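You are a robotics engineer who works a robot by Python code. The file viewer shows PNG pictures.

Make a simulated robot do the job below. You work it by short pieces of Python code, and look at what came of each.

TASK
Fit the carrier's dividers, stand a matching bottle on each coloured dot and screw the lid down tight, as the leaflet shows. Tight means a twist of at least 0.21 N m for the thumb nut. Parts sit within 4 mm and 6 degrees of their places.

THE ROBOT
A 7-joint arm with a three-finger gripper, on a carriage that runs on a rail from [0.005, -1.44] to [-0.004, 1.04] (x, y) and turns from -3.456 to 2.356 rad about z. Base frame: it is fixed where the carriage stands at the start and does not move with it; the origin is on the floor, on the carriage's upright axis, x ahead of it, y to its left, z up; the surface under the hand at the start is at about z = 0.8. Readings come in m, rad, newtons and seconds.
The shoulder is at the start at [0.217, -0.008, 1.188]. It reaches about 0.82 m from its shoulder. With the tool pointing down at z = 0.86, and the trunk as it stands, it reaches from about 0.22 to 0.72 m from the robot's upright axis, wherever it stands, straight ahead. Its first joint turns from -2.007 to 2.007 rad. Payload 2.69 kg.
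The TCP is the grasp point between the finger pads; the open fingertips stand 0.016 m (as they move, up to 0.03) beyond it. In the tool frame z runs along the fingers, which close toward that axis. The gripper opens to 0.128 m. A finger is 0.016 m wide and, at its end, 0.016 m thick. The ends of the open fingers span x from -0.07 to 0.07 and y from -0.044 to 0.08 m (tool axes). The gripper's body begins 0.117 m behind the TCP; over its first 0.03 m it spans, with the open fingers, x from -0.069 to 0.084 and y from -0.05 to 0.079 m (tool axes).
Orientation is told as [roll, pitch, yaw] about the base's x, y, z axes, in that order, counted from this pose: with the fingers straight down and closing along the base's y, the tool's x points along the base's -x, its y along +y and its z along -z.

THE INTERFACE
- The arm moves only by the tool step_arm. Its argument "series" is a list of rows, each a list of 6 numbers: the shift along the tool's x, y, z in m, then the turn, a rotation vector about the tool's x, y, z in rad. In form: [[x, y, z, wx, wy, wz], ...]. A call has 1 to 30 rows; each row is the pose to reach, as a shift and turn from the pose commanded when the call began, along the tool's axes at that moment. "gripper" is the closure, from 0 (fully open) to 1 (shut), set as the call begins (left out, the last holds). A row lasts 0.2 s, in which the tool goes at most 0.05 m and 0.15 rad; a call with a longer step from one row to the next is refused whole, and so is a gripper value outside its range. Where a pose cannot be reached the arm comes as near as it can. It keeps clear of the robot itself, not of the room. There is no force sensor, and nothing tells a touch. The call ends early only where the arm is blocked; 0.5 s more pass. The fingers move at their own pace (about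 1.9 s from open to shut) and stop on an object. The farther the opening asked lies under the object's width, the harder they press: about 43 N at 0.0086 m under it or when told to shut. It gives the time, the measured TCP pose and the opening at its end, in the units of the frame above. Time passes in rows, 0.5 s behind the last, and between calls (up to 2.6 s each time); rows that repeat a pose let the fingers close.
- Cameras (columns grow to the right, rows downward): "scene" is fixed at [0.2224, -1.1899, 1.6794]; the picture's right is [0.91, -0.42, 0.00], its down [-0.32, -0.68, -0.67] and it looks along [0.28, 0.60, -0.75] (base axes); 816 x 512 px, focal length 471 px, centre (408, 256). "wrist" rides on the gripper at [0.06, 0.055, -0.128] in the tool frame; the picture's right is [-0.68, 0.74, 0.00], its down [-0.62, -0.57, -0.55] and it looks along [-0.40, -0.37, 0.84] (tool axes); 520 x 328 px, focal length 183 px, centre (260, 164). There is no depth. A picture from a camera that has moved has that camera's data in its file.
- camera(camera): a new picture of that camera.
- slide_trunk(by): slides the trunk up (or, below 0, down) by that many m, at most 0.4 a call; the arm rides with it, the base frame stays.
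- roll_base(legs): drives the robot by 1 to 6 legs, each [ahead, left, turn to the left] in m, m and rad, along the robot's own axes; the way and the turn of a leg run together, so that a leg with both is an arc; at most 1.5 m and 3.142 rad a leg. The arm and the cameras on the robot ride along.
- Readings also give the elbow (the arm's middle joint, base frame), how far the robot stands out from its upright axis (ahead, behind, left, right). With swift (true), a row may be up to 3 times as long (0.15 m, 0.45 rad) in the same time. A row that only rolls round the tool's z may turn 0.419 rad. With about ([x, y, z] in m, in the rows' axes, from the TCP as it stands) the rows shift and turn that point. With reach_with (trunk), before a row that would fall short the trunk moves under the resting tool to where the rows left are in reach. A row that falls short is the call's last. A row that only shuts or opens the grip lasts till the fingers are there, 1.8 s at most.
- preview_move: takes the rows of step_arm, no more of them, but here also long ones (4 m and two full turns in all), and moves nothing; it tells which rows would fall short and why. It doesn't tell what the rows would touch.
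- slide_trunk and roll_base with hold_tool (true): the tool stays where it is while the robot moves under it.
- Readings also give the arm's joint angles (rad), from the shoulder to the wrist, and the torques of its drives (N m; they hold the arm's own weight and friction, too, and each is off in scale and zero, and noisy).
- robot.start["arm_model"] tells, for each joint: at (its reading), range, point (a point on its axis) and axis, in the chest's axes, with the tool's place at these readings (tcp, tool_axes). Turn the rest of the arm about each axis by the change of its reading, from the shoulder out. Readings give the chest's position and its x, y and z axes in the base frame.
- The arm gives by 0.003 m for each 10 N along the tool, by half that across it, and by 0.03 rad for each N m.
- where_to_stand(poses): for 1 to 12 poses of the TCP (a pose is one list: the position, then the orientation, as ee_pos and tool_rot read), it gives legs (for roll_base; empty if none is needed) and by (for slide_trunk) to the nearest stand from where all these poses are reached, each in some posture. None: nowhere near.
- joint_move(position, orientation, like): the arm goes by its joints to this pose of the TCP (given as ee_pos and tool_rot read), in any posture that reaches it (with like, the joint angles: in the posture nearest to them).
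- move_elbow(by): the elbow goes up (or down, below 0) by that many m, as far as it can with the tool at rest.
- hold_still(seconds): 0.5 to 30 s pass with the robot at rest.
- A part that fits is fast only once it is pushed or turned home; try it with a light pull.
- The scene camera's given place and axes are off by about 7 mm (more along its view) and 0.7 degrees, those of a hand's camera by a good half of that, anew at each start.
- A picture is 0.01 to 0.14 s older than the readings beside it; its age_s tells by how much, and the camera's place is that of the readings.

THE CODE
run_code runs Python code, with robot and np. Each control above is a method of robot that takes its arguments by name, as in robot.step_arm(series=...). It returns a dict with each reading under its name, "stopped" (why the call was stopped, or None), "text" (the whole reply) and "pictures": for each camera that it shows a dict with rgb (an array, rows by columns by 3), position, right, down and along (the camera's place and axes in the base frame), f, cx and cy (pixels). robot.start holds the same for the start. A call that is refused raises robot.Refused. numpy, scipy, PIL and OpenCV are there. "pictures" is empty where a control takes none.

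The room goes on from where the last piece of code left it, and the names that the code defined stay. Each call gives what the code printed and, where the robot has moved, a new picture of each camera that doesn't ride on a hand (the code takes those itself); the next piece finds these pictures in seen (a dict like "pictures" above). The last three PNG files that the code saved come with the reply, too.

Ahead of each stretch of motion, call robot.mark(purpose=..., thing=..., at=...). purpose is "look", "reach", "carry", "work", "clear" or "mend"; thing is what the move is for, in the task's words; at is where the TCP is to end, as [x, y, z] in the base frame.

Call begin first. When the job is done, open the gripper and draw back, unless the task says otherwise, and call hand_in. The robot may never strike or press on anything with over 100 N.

Request:
begin()

```text
The code runs in /workdir/runs/start0.
t: 0.0
ee_pos: [0.5913, -0.0194, 1.1226]
tool_rot: [0.0, 0.0, 0.0]
finger_gap: 0.1279
joint angles: [0.054, -0.026, 0.407, 1.553, -0.398, 1.398, -0.426]
joint torques: [1.14, 0.34, -13.78, -6.77, 0.31, 0.08, -0.05]
elbow: [0.3635, -0.0143, 1.4574]
trunk travel left (down, up): [-0.825, 0.165]
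robot x, y, heading: [0.0002, 0.0013, 0.006]
stands out: [0.672, 0.218, 1.25, 1.65]
chest position: [0.0011, 0.0001, 1.2081]
chest axes: [[1.0, 0.0, 0.0], [0.0, 1.0, 0.0], [0.0, 0.0, 1.0]]
at 0 s; pictures: scene
```

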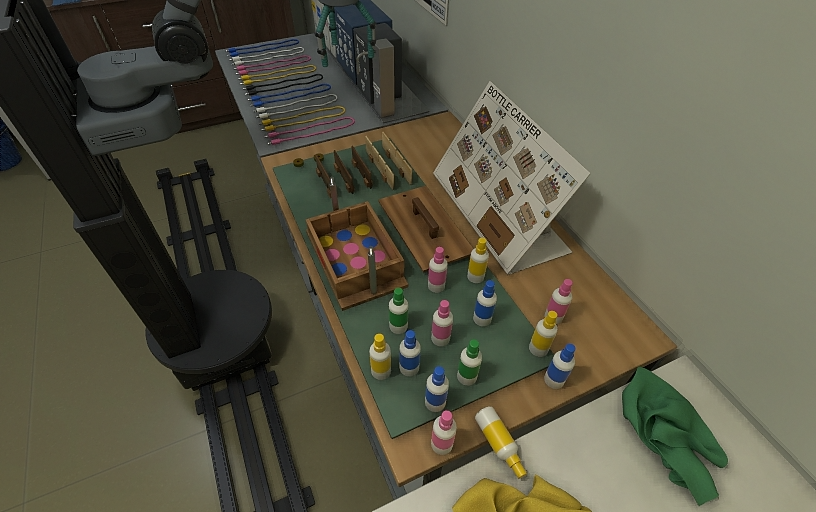

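```python
from PIL import Image
import cv2, pickle
print(robot.start.keys())
print(robot.start['arm_model'])
s=robot.camera(camera='scene'); w=robot.camera(camera='wrist')
print(w['text'])
P=s['pictures']['scene']; W=w['pictures']['wrist']
print({k:v for k,v in P.items() if k!='rgb'});print({k:v for k,v in W.items() if k!='rgb'})
def save(rgb,name,box=None,sc=1):
    im=Image.fromarray(np.asarray(rgb).astype(np.uint8))
    if box: im=im.crop(box)
    im=im.resize((int(im.width*sc),int(im.height*sc)),Image.LANCZOS)
    im.save(name)
save(P['rgb'],'a.png',(420,70,600,290),5)
save(P['rgb'],'b.png',(260,120,480,320),5)
save(W['rgb'],'c.png',None,2.5)
```

```text
dict_keys(['stopped', 'text', 't', 'ee_pos', 'tool_rot', 'finger_gap', 'joint angles', 'joint torques', 'elbow', 'trunk travel left (down, up)', 'robot x, y, heading', 'stands out', 'chest position', 'chest axes', 'pictures', 'arm_model'])
{'at': [0.05411, -0.02618, 0.40701, 1.55317, -0.39776, 1.39731, -0.42569], 'range': [[-1.95477, 1.95477], [-2.35619, 2.35619], [-0.31416, 2.70526], [0.03491, 2.56563], [-2.86234, 2.86234], [-2.86234, 2.86234], [-3.00197, 3.00197]], 'point': [[0.06, 0.0, -0.1], [0.2168, -0.0085, -0.02], [0.2168, -0.0085, 0.0], [0.3627, -0.0126, 0.2498], [0.445, -0.0149, 0.254], [0.5916, -0.019, 0.1938], [0.5916, -0.019, 0.1238]], 'axis': [[0.0, 0.0, -1.0], [0.0, 0.0, -1.0], [0.0279, 0.9996, 0.0], [0.0279, 0.9996, 0.0], [0.9248, -0.0259, -0.3797], [0.3576, 0.7887, -0.5002], [-0.0001, 0.0, -1.0]], 'slides': [False, False, False, False, False, False, False], 'tcp': [0.5915, -0.019, -0.0862], 'tool_axes': [[-1.0, 0.0, 0.0001], [0.0, 1.0, 0.0], [-0.0001, 0.0, -1.0]]}
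taken
{'position': array([ 0.2224, -1.1899,  1.6794]), 'right': array([ 0.9053, -0.4249,  0.    ]), 'down': array([-0.317 , -0.6755, -0.6657]), 'along': array([ 0.2828,  0.6026, -0.7462]), 'f': 470.8, 'cx': 408.0, 'cy': 256.0, 'age_s': 0.054}
{'position': array([0.5325, 0.0369, 1.2498]), 'right': array([ 0.6761,  0.7369, -0.0015]), 'down': array([ 0.6166, -0.5645,  0.5487]), 'along': array([ 0.4035, -0.372 , -0.8359]), 'f': 182.9, 'cx': 260.0, 'cy': 164.0, 'age_s': 0.047}
at 0 s; pictures: a.png, b.png, c.png
```

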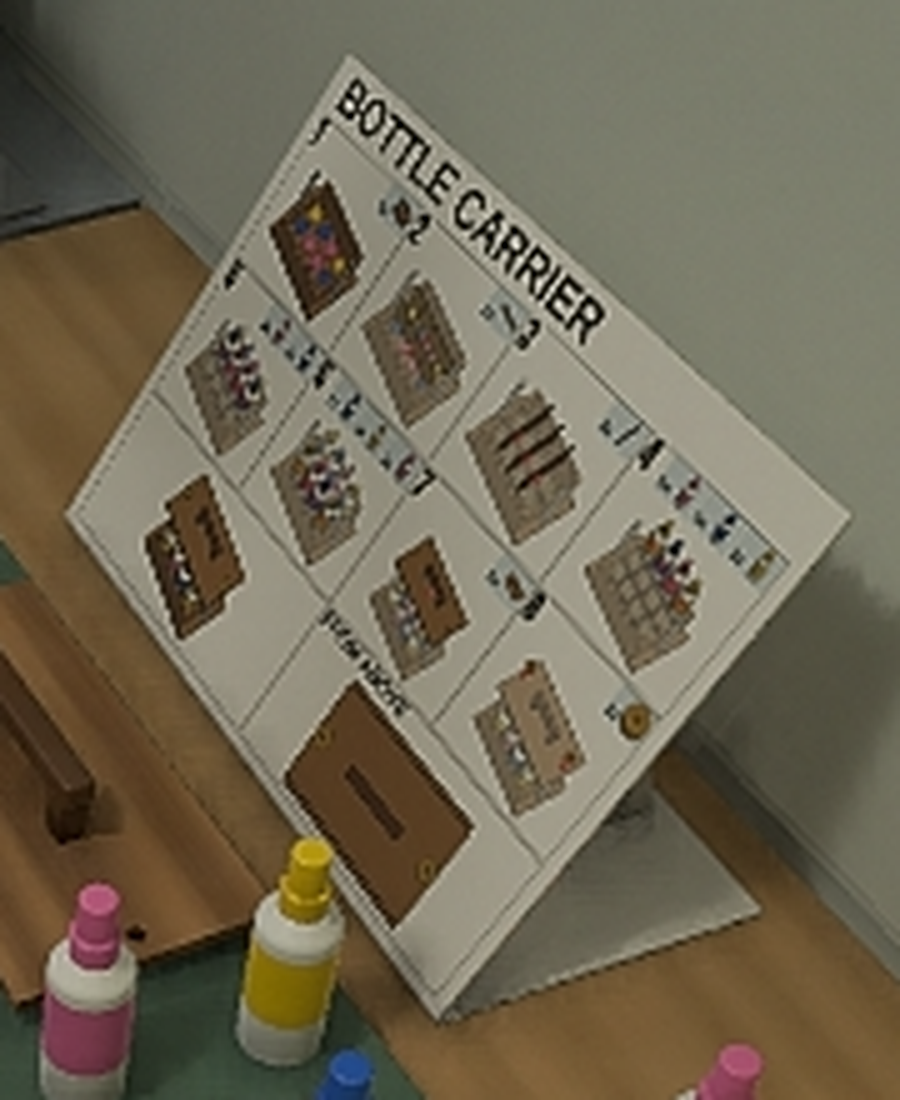

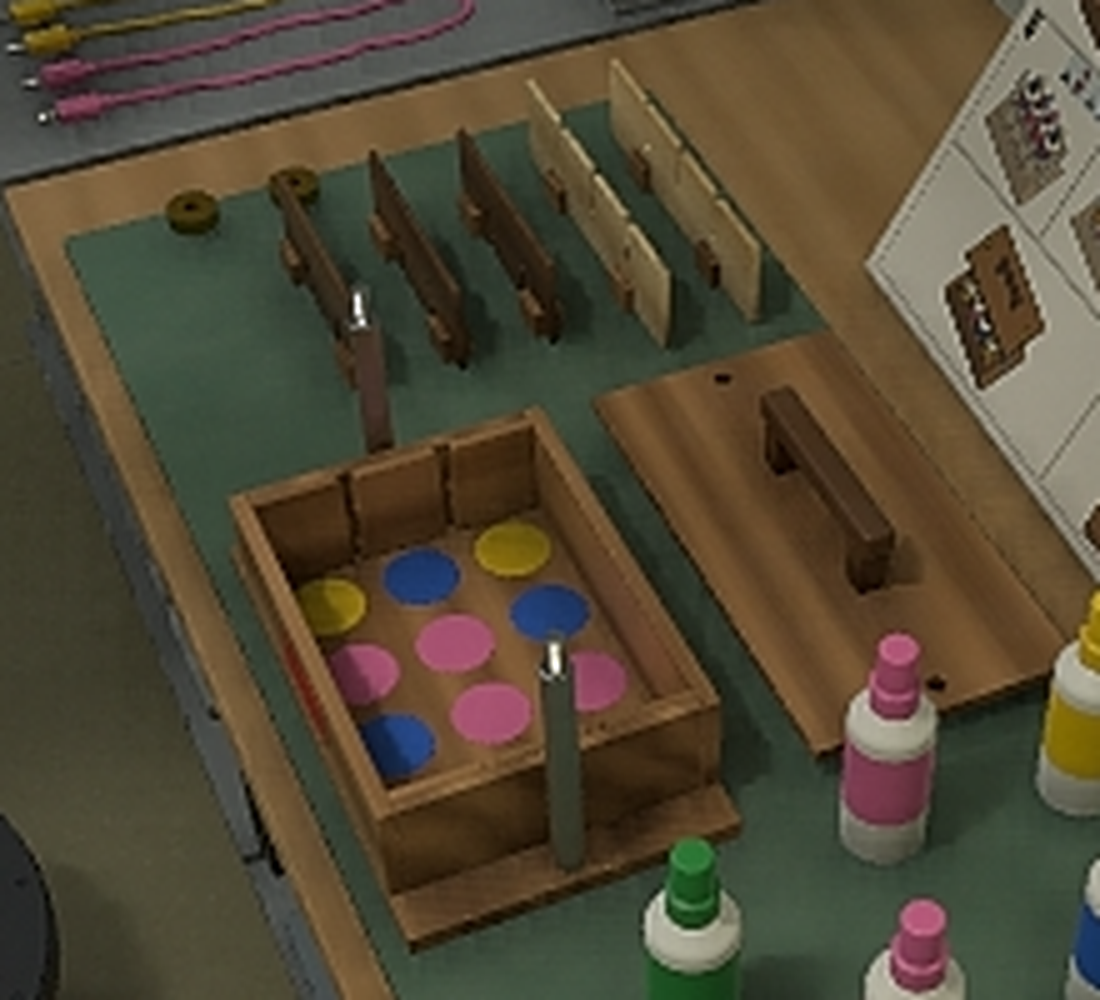

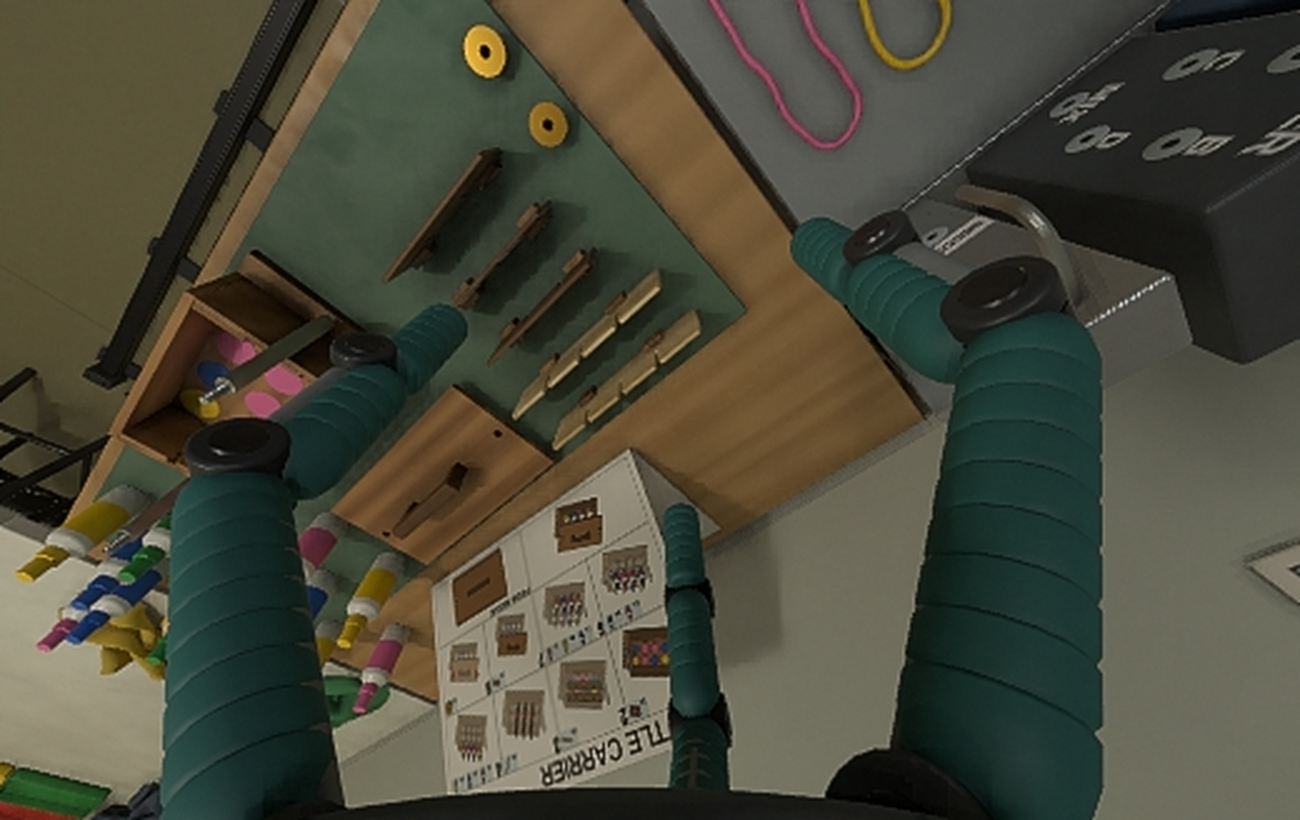

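```python
from scipy.spatial.transform import Rotation as Rot
np.set_printoptions(precision=4,suppress=True,linewidth=150)
def shot(cam,n=6):
    L=[robot.camera(camera=cam)['pictures'][cam] for _ in range(n)]
    p=dict(L[-1]); p['rgb']=np.mean([np.asarray(l['rgb'],float) for l in L],0)
    for k in ['position','right','down','along']: p[k]=np.array(p[k],float)
    return p
def ray(p,u,v):
    d=p['along']+p['right']*(u-p['cx'])/p['f']+p['down']*(v-p['cy'])/p['f']
    return d/np.linalg.norm(d)
def onz(p,u,v,z):
    d=ray(p,u,v); return p['position']+d*(z-p['position'][2])/d[2]
def proj(p,X):
    X=np.asarray(X,float)-p['position']
    a=X@p['along']
    return np.stack([p['cx']+p['f']*(X@p['right'])/a,p['cy']+p['f']*(X@p['down'])/a],-1)
S0=shot('scene',16); W0=shot('wrist',16)
def crop(p,box,sc,name,grid=10,marks=None,gamma=1.0):
    rgb=np.clip(255*(np.clip(p['rgb'],0,255)/255)**gamma,0,255).astype(np.uint8)
    x0,y0,x1,y1=box
    im=cv2.resize(rgb[y0:y1,x0:x1],None,fx=sc,fy=sc,interpolation=cv2.INTER_CUBIC)
    im=np.ascontiguousarray(im)
    if grid:
        for x in range((x0//grid+1)*grid,x1,grid):
            X=int((x-x0)*sc); cv2.line(im,(X,0),(X,8),(255,255,0),1); cv2.putText(im,str(x),(X-12,20),0,0.35,(255,255,0),1)
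        for y in range((y0//grid+1)*grid,y1,grid):
            Y=int((y-y0)*sc); cv2.line(im,(0,Y),(8,Y),(255,255,0),1); cv2.putText(im,str(y),(10,Y+4),0,0.35,(255,255,0),1)
    if marks is not None:
        for m in marks:
            X=int(round((m[0]-x0)*sc-.5));Y=int(round((m[1]-y0)*sc-.5))
            cv2.drawMarker(im,(X,Y),(255,0,0),cv2.MARKER_CROSS,9,1)
    Image.fromarray(im).save(name)
# leaflet rectified
src=np.float32([[489.8,81],[590,173],[508,274],[433.4,172.6]])-0.5
dst=np.float32([[0,0],[1200,0],[1200,950],[0,950]])
H=cv2.getPerspectiveTransform(src,dst)
Image.fromarray(np.clip(cv2.warpPerspective(S0['rgb'],H,(1200,950),flags=cv2.INTER_CUBIC)*1.3,0,255).astype(np.uint8)).save('a.png')
crop(S0,(350,220,610,500),4,'b.png',20)
crop(W0,(160,170,300,328),7,'c.png',20)
```

```text
at 0 s; pictures: a.png, b.png, c.png
```

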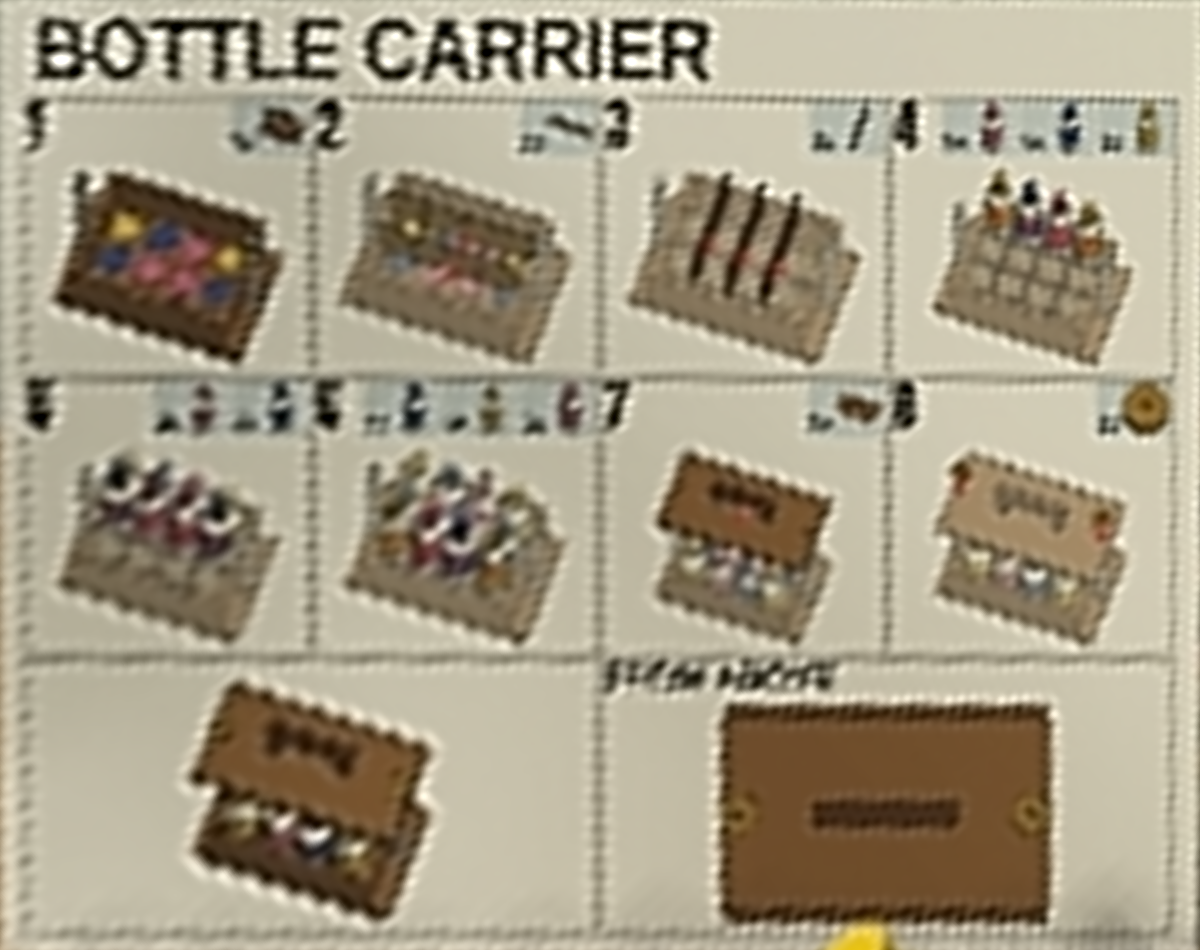

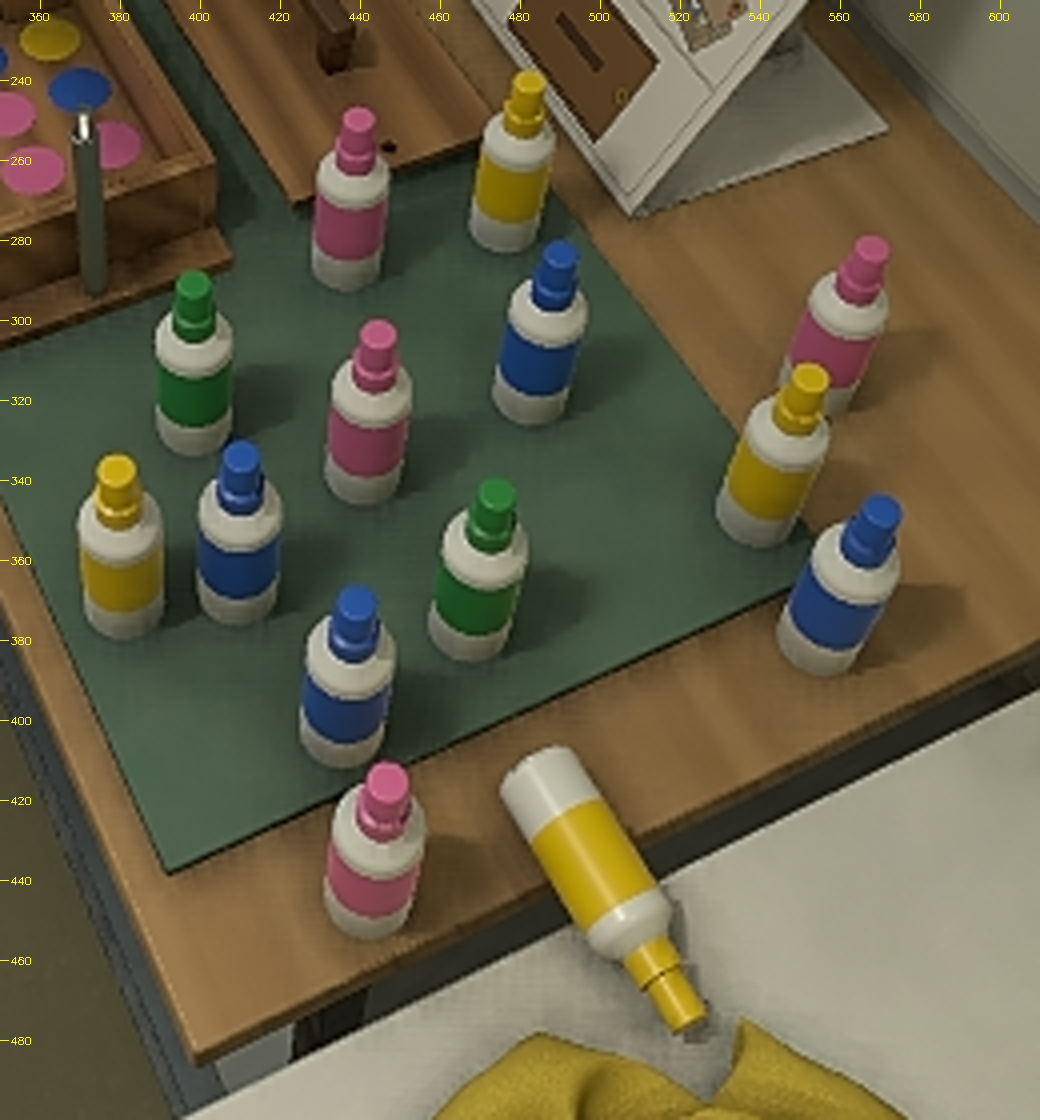

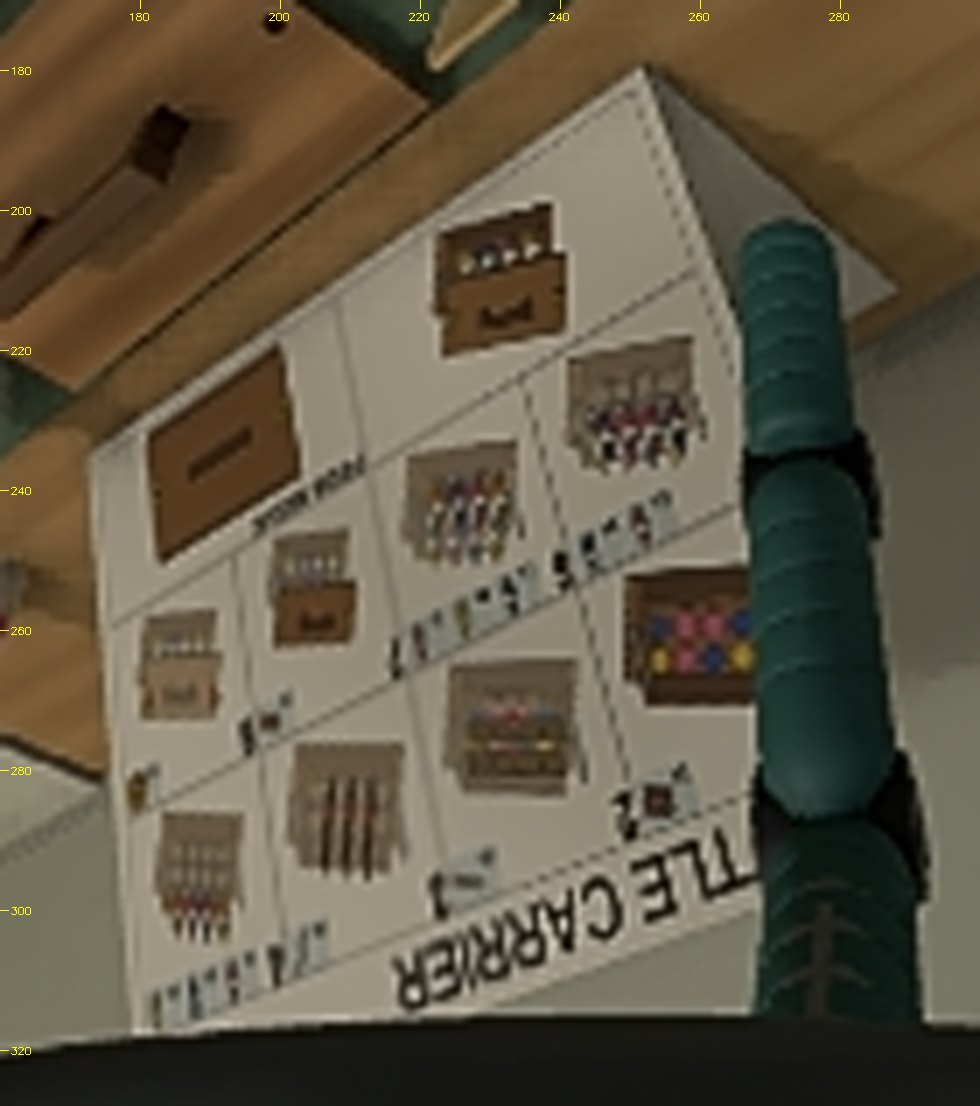

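```python
crop(S0,(285,120,425,215),8,'a.png',10,gamma=0.75)
crop(S0,(295,170,420,315),7,'b.png',10,gamma=0.75)
crop(W0,(140,0,310,190),6,'c.png',10,gamma=0.75)
```

```text
at 0 s; pictures: a.png, b.png, c.png
```

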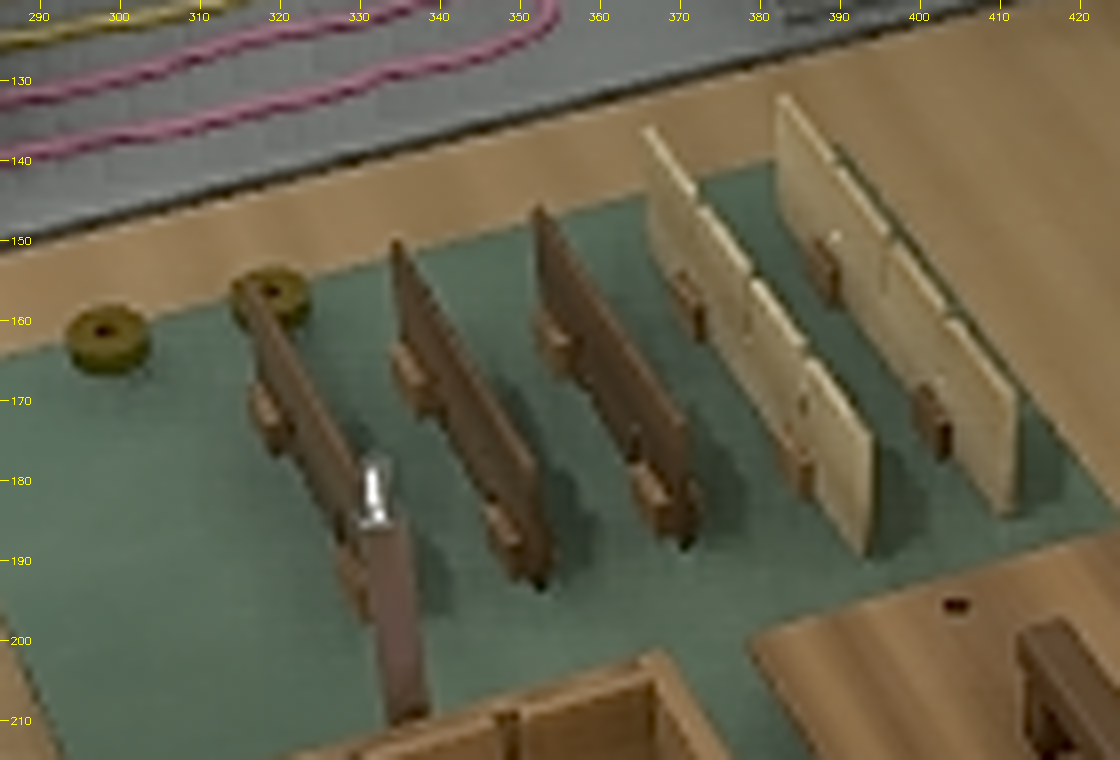

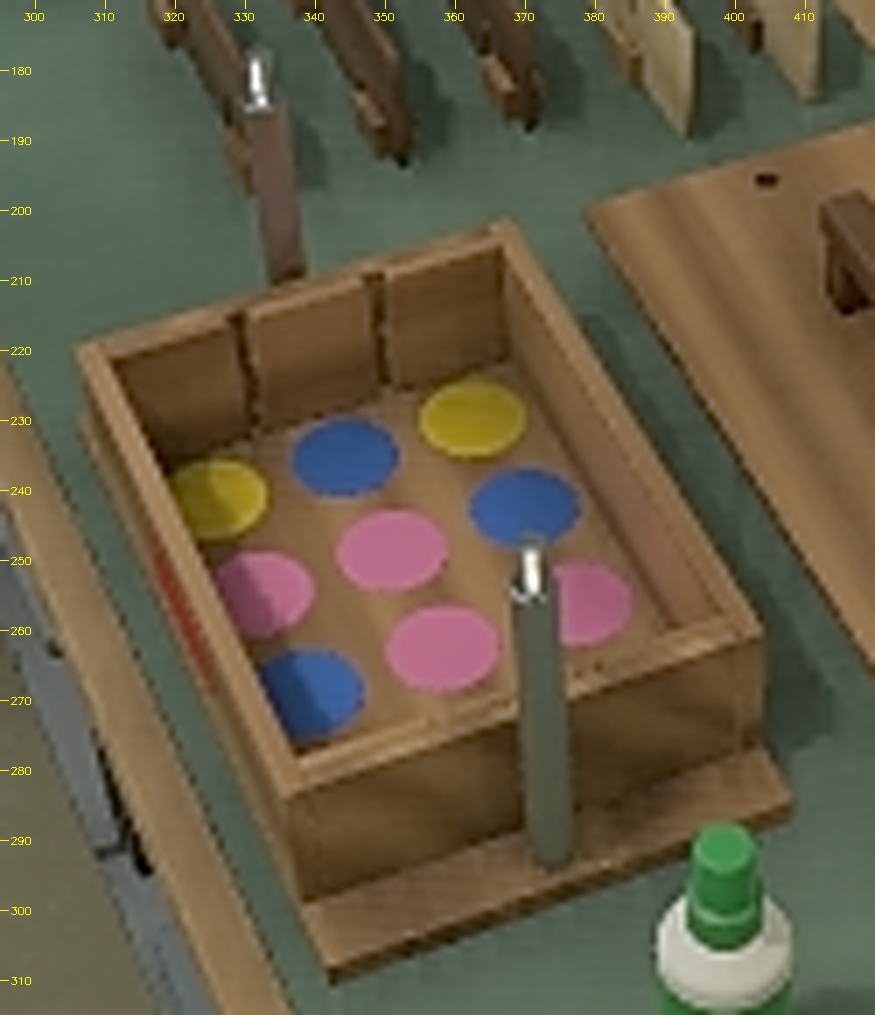

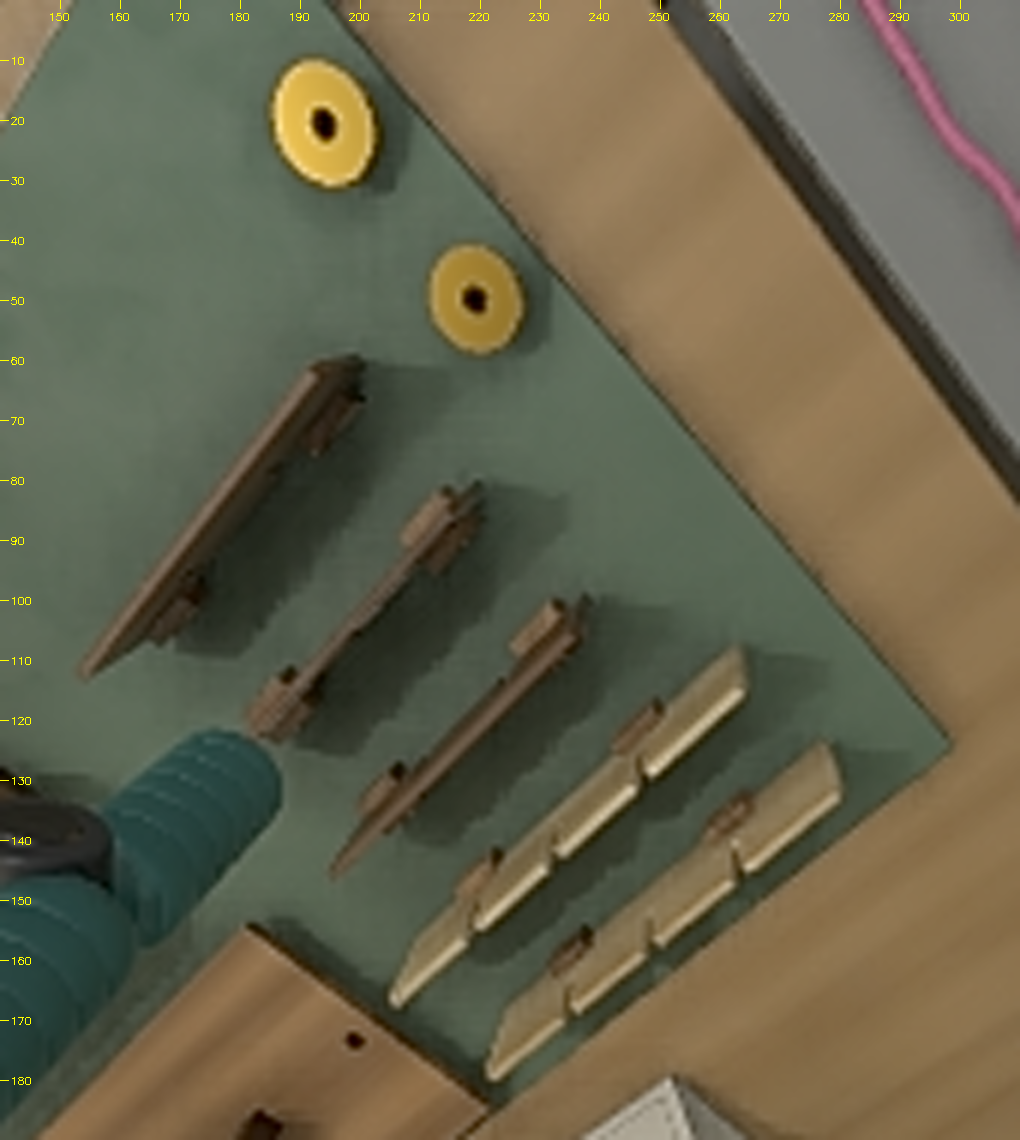

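```python
def tri(obs):
    A=np.zeros((3,3));b=np.zeros(3)
    for p,u,v in obs:
        d=ray(p,u,v);M=np.eye(3)-np.outer(d,d);A+=M;b+=M@p['position']
    X=np.linalg.solve(A,b)
    return X,[np.round(proj(p,X)-[u,v],1).tolist() for p,u,v in obs]
pts={'nut1':((297.8,161.2),(194,20.7)),'nut2':((318.8,156.3),(219.3,49.8)),
'lidhole+':((404.5,195.7),(199.2,173.4)),'lidc':((378.8,200.3),(181.5,154.8)),
'L1+':((366,136.3),(263.6,115.3)),'L1-':((393.6,174.2),(205.8,167.3)),
'L2+':((382.8,131.8),(279.6,132)),'L2-':((411.6,169.5),(222,179.7)),
'S3+':((352.4,145.6),(236.5,106)),'S3-':((370.3,173.5),(195.6,145.7)),
'S1+':((315.5,155),(193,61)),'lidhole-':((447.3,256.6),(154.6,213.3)),
}
for k,(a,b) in pts.items(): print(k,*tri([(S0,*a),(W0,*b)]))
for k,a in dict(t1=(261,158),t2=(449,111),t3=(400,484),t4=(679,347),mat1=(273,168),mat2=(392,438)).items(): print(k,onz(S0,*a,0.8))
for k,a in dict(y=(325.5,241.3),b=(344.3,235.3),y2=(362.5,229.7),p=(351,248.5),b2=(370,242.5),p2=(358.2,262.6)).items(): print(k,onz(S0,*a,0.812))
for k,a in dict(c1=(306,219.5),c2=(367.5,201.3),c3=(404,260.3),c4=(335.6,283.3)).items(): print(k,onz(S0,*a,0.86),onz(S0,*a,0.87))
crop(W0,(20,90,160,250),7,'c.png',10,gamma=0.75)
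```

```text
nut1 [ 0.4168 -0.0266  0.8266] [[2.6, 0.2], [-2.8, -4.8]]
nut2 [ 0.4794 -0.0276  0.8264] [[2.0, -0.1], [-1.8, -3.1]]
lidhole+ [ 0.6363 -0.2977  0.8289] [[1.9, -0.9], [-1.3, -1.7]]
lidc [ 0.5665 -0.2843  0.8271] [[2.2, -0.8], [-1.6, -2.0]]
L1+ [ 0.6263 -0.0432  0.8657] [[1.5, -0.6], [-1.3, -2.0]]
L1- [ 0.628  -0.2417  0.8647] [[1.4, -0.7], [-1.0, -1.4]]
L2+ [ 0.6801 -0.0425  0.8658] [[1.1, -0.6], [-0.9, -1.4]]
L2- [ 0.6824 -0.2422  0.8637] [[1.4, -0.8], [-1.0, -1.4]]
S3+ [ 0.5731 -0.0713  0.8658] [[1.8, -0.5], [-1.5, -2.4]]
S3- [ 0.5724 -0.211   0.8636] [[1.7, -0.6], [-1.4, -1.8]]
S1+ [ 0.4619 -0.0706  0.8649] [[2.2, -0.1], [-2.4, -3.5]]
lidhole- [ 0.6372 -0.5429  0.8273] [[2.1, -1.1], [-1.1, -1.4]]
t1 [0.3181 0.0777 0.8   ]
t2 [0.9687 0.0673 0.8   ]
t3 [ 0.3161 -0.9573  0.8   ]
t4 [ 0.9689 -0.9613  0.8   ]
mat1 [0.339  0.0133 0.8   ]
mat2 [ 0.3359 -0.878   0.8   ]
y [ 0.3827 -0.3551  0.812 ]
b [ 0.4332 -0.3553  0.812 ]
y2 [ 0.483  -0.3563  0.812 ]
p [ 0.4326 -0.406   0.812 ]
b2 [ 0.4834 -0.407   0.812 ]
p2 [ 0.432  -0.4573  0.812 ]
c1 [ 0.3536 -0.3086  0.86  ] [ 0.352  -0.3194  0.87  ]
c2 [ 0.5186 -0.3107  0.86  ] [ 0.515  -0.3215  0.87  ]
c3 [ 0.5189 -0.5363  0.86  ] [ 0.5153 -0.5443  0.87  ]
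c4 [ 0.3531 -0.5334  0.86  ] [ 0.3515 -0.5414  0.87  ]
at 0 s; pictures: c.png
```

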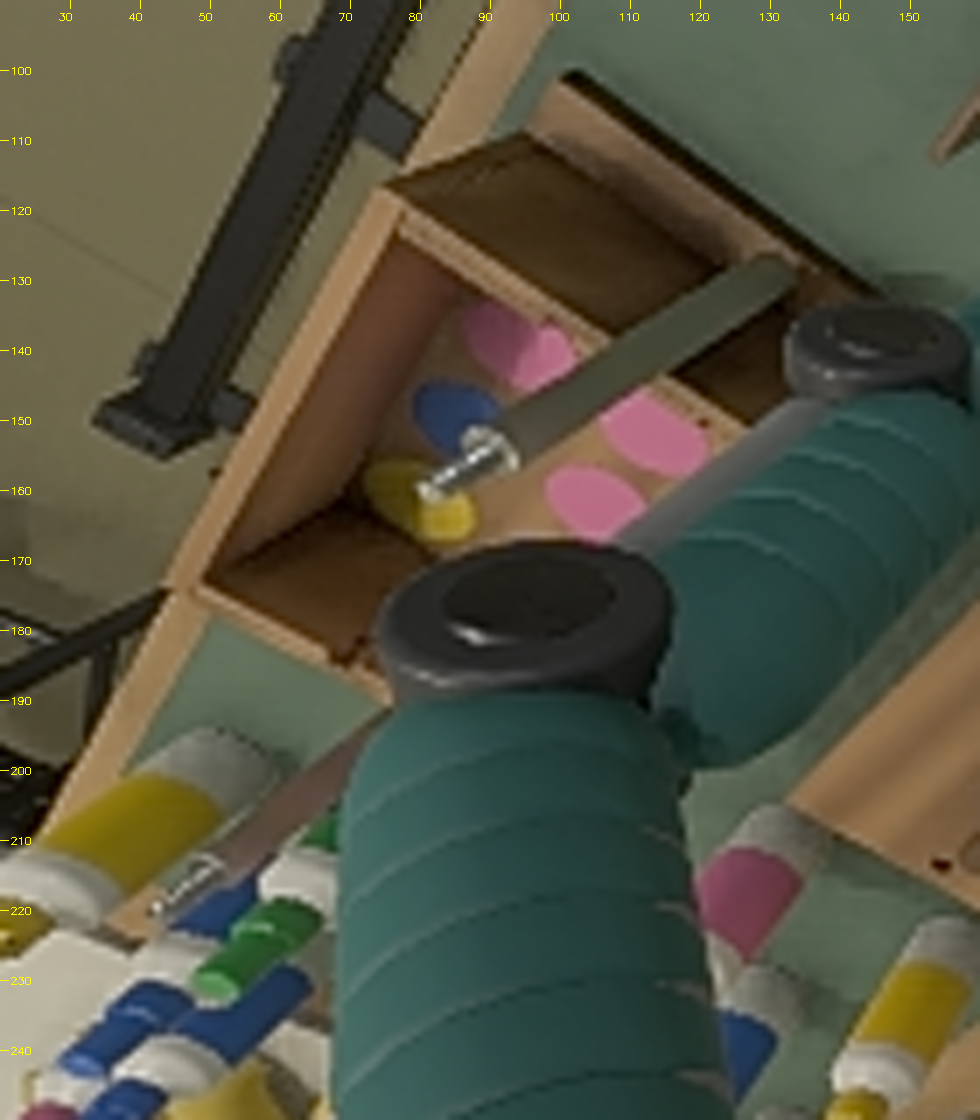

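```python
caps={'P1':(439.7,250.3),'Y1':(482.7,240.8),'B1':(490.3,283.7),'G1':(398.5,291.3),'P2':(444.7,303.8),'P3':(568,282.6),'Y2':(552.6,314.6),'B2':(570.6,347.4),'Y3':(379.3,337.6),'B3':(410.4,334),'G2':(474.3,343.6),'B4':(439.3,370.4),'P4':(446.8,415)}
bases={'P1':(436.7,286),'Y1':(476,276.5),'B1':(482.3,319),'P2':(440.7,338.5),'B2':(554.5,380.5),'Y3':(381,372),'B4':(435.7,404),'P4':(442.3,446)}
for k in bases:
    b=onz(S0,*bases[k],0.8); d=ray(S0,*caps[k]); t=(b[:2]-S0['position'][:2])@d[:2]/(d[:2]@d[:2]); print(k,b,S0['position']+t*d)
for k in caps: print(k,onz(S0,*caps[k],0.92))
print(onz(S0,484,412,0.82),onz(S0,522,476,0.82))
def Rtool(rpy): return Rot.from_euler('xyz',rpy).as_matrix()@np.diag([-1.,1,-1])
def rpy_of(R): return Rot.from_matrix(R@np.diag([-1.,1,-1])).as_euler('xyz')
for poses in ([[0.68,-0.14,0.88,0,0,-0.52],[0.46,-0.14,0.88,0,0,-0.52],[0.68,-0.14,0.98,0,0,-0.52],[0.43,-0.43,0.88,0,0,-0.52],[0.43,-0.48,0.98,0,0,1.05]],
  [[0.78,-0.76,0.92,0,0,0],[0.72,-0.93,0.92,0,0,0],[0.38,-0.35,0.92,0,0,0],[0.38,-0.35,1.06,0,0,0],[0.78,-0.76,1.06,0,0,0]]):
    print(robot.where_to_stand(poses=poses)['text'])
```

```text
P1 [ 0.5768 -0.5948  0.8   ] [ 0.5775 -0.5952  0.9254]
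Y1 [ 0.6759 -0.6093  0.8   ] [ 0.677  -0.6101  0.925 ]
B1 [ 0.6259 -0.7212  0.8   ] [ 0.6269 -0.7221  0.9274]
P2 [ 0.5181 -0.7265  0.8   ] [ 0.5191 -0.7271  0.9276]
B2 [ 0.6807 -0.9117  0.8   ] [ 0.6805 -0.9113  0.9283]
Y3 [ 0.37  -0.745  0.8  ] [ 0.3724 -0.7458  0.9312]
B4 [ 0.44   -0.8537  0.8   ] [ 0.4402 -0.8539  0.9357]
P4 [ 0.4138 -0.9308  0.8   ] [ 0.4136 -0.9307  0.9378]
P1 [ 0.58  -0.591  0.92 ]
Y1 [ 0.68   -0.6062  0.92  ]
B1 [ 0.6308 -0.7175  0.92  ]
G1 [ 0.4521 -0.6552  0.92  ]
P2 [ 0.5221 -0.7225  0.92  ]
P3 [ 0.7771 -0.7829  0.92  ]
Y2 [ 0.7    -0.8345  0.92  ]
B2 [ 0.6856 -0.9082  0.92  ]
Y3 [ 0.3746 -0.7391  0.92  ]
B3 [ 0.4307 -0.7568  0.92  ]
G2 [ 0.529  -0.8259  0.92  ]
B4 [ 0.4448 -0.8468  0.92  ]
P4 [ 0.4182 -0.9244  0.92  ]
[ 0.5103 -0.9142  0.82  ] [ 0.51   -1.0403  0.82  ]
legs: [[0.0005, -0.1465, 0.0]]
by: 0.0
legs: None
by: None
at 0 s; pictures: scene
```

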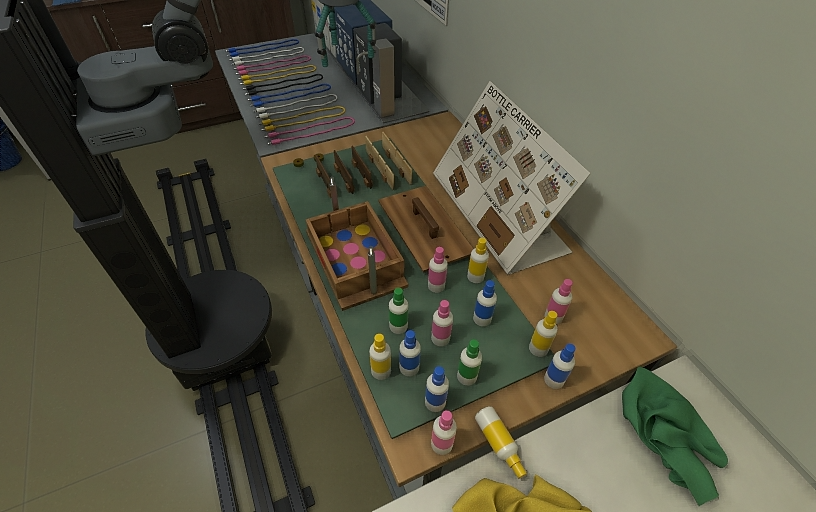

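```python
AM=robot.start['arm_model']
q0=np.array(AM['at']);PT=np.array(AM['point']);AX=np.array(AM['axis']);AX/=np.linalg.norm(AX,axis=1)[:,None];RG=np.array(AM['range'])
def fk(q,full=False):
    R=np.eye(3);t=np.zeros(3);ps=[];ax=[]
    for i in range(7):
        ps.append(R@PT[i]+t);ax.append(R@AX[i])
        Ri=Rot.from_rotvec(AX[i]*(q[i]-q0[i])).as_matrix()
        t=R@(PT[i]-Ri@PT[i])+t;R=R@Ri
    p=R@np.array(AM['tcp'])+t;Rt=R@np.array(AM['tool_axes']).T
    return (p,Rt,np.array(ps),np.array(ax)) if full else (p,Rt)
def ik(p,R,q,it=200):
    q=np.array(q,float)
    for _ in range(it):
        pp,RR,ps,ax=fk(q,True)
        e=np.r_[p-pp,0.3*Rot.from_matrix(R@RR.T).as_rotvec()]
        if np.linalg.norm(e)<1e-5:break
        J=np.vstack([np.cross(ax,pp-ps).T,0.3*ax.T])
        dq=J.T@np.linalg.solve(J@J.T+1e-4*np.eye(6),e)
        s=np.abs(dq).max()
        if s>0.2:dq*=0.2/s
        q=np.clip(q+dq,RG[:,0],RG[:,1])
    return q,np.linalg.norm(e)
for cz in [1.208,1.1,1.0,0.95]:
    for z in [0.87,0.93,1.06]:
        best=0
        q=q0
        for x in np.arange(0.6,0.9,0.01):
            q2,e=ik(np.array([x,0,z-cz]),Rtool([0,0,0]),q,60)
            if e<1e-3: best=x;q=q2
            else: break
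        print(cz,z,round(best,2),q)
for P in ([0.78,-0.78,0.92,0,0,0],[0.78,-0.78,0.95,0,0,0],[0.78,-0.78,1.05,0,0,0]):
    print(robot.where_to_stand(poses=[P])['text'])
```

```text
1.208 0.87 0.74 [-0.     -0.      1.5596  0.2713 -0.459   1.5588 -0.459 ]
1.208 0.93 0.74 [ 0.0108 -0.0142  1.3663  0.447  -0.4691  1.584  -0.4658]
1.208 1.06 0.72 [ 0.0181 -0.0238  1.0684  0.5478 -0.5847  1.8473 -0.579 ]
1.1 0.87 0.74 [-0.     -0.      1.3537  0.2714 -0.5785  1.8342 -0.5784]
1.1 0.93 0.73 [ 0.0079 -0.0104  1.2045  0.3455 -0.6307  1.9404 -0.6282]
1.1 1.06 0.68 [ 0.0244 -0.0328  0.8672  0.5023 -0.7857  2.2144 -0.7772]
1.0 0.87 0.72 [ 0.0057 -0.0076  1.1389  0.3166 -0.7054  2.0793 -0.7034]
1.0 0.93 0.69 [ 0.0258 -0.0345  0.8793  0.6102 -0.6771  2.0284 -0.6684]
1.0 1.06 0.61 [ 0.0417 -0.0585  0.6088  0.555  -1.0714  2.6087 -1.0545]
0.95 0.87 0.7 [ 0.0186 -0.0247  0.9734  0.4563 -0.728   2.1187 -0.7218]
0.95 0.93 0.67 [ 0.0243 -0.0328  0.8372  0.4738 -0.8498  2.3132 -0.8412]
0.95 1.06 0 [ 0.0541 -0.0262  0.407   1.5532 -0.3978  1.3973 -0.4257]
legs: None
by: None
legs: None
by: None
legs: None
by: None
at 0 s; pictures: scene
```

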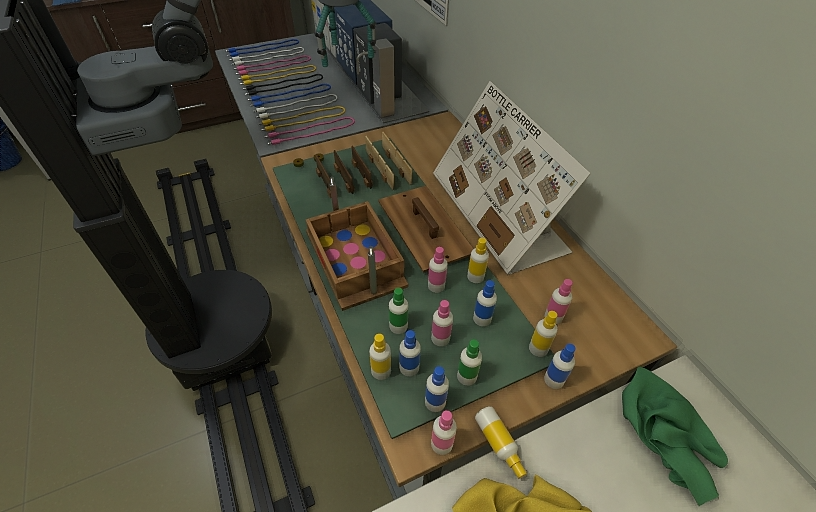

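```python
STATE={}
def upd(r):
    STATE.update({k:r[k] for k in r if k not in('pictures','text')})
    return r
def brief(r):
    print('t',r['t'],'pos',np.array(r['ee_pos']),'rot',np.array(r['tool_rot']),'gap',r['finger_gap'],'stop',r['stopped'])
    print('  q',np.array(r['joint angles']),'tau',np.array(r['joint torques']),'base',r['robot x, y, heading'],'chest',r['chest position'])
upd(robot.start)
SH={}
def wshot(name,n=8):
    p=shot('wrist',n); p['ee']=np.array(STATE['ee_pos']); p['R']=Rtool(STATE['tool_rot']); p['gap']=STATE['finger_gap']; p['q']=np.array(STATE['joint angles']); p['kind']='w'; p['name']=name
    SH[name]=p; return p
def sshot(name,n=8):
    p=shot('scene',n); p['ee']=np.array(STATE['ee_pos']); p['R']=Rtool(STATE['tool_rot']); p['gap']=STATE['finger_gap']; p['kind']='s'; p['name']=name
    SH[name]=p; return p
W0.update(ee=np.array(STATE['ee_pos']),R=Rtool(STATE['tool_rot']),kind='w',name='W0',gap=0.1279);SH['W0']=W0
S0.update(ee=np.array(STATE['ee_pos']),R=Rtool(STATE['tool_rot']),kind='s',name='S0',gap=0.1279);SH['S0']=S0
robot.mark(purpose='reach',thing='long divider',at=[0.627,-0.142,0.87])
r=upd(robot.roll_base(legs=[[0,-0.22,0]]));print(r['text'])
W1=wshot('W1');S1=sshot('S1')
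for p in (W0,W1): print(p['R'].T@(p['position']-p['ee']),p['R'].T@p['right'],p['R'].T@p['down'],p['R'].T@p['along'])
crop(W1,(0,0,520,328),3,'c.png',20,gamma=0.8)
crop(S1,(300,0,440,160),6,'b.png',10,gamma=0.7)
```

```text
t: 2.0
ee_pos: [0.5923, -0.24, 1.1215]
tool_rot: [0.0, 0.0, 0.0]
finger_gap: 0.1279
joint angles: [0.054, -0.026, 0.407, 1.553, -0.398, 1.398, -0.426]
joint torques: [0.97, 0.22, -13.51, -6.92, 0.48, 0.09, -0.12]
elbow: [0.3621, -0.2327, 1.4574]
trunk travel left (down, up): [-0.825, 0.165]
robot x, y, heading: [0.0034, -0.218, 0.001]
stands out: [0.672, 0.218, 1.472, 1.429]
chest position: [0.0005, -0.2218, 1.2074]
chest axes: [[1.0, -0.0001, 0.0], [0.0001, 1.0, 0.0006], [0.0, -0.0006, 1.0]]
[ 0.0588  0.0563 -0.1272] [-0.6761  0.7369  0.0015] [-0.6166 -0.5645 -0.5487] [-0.4035 -0.372   0.8359]
[ 0.0591  0.0536 -0.1272] [-0.6754  0.7375 -0.0003] [-0.6163 -0.5647 -0.5488] [-0.405  -0.3705  0.8359]
at 2 s; pictures: scene, c.png, b.png
```

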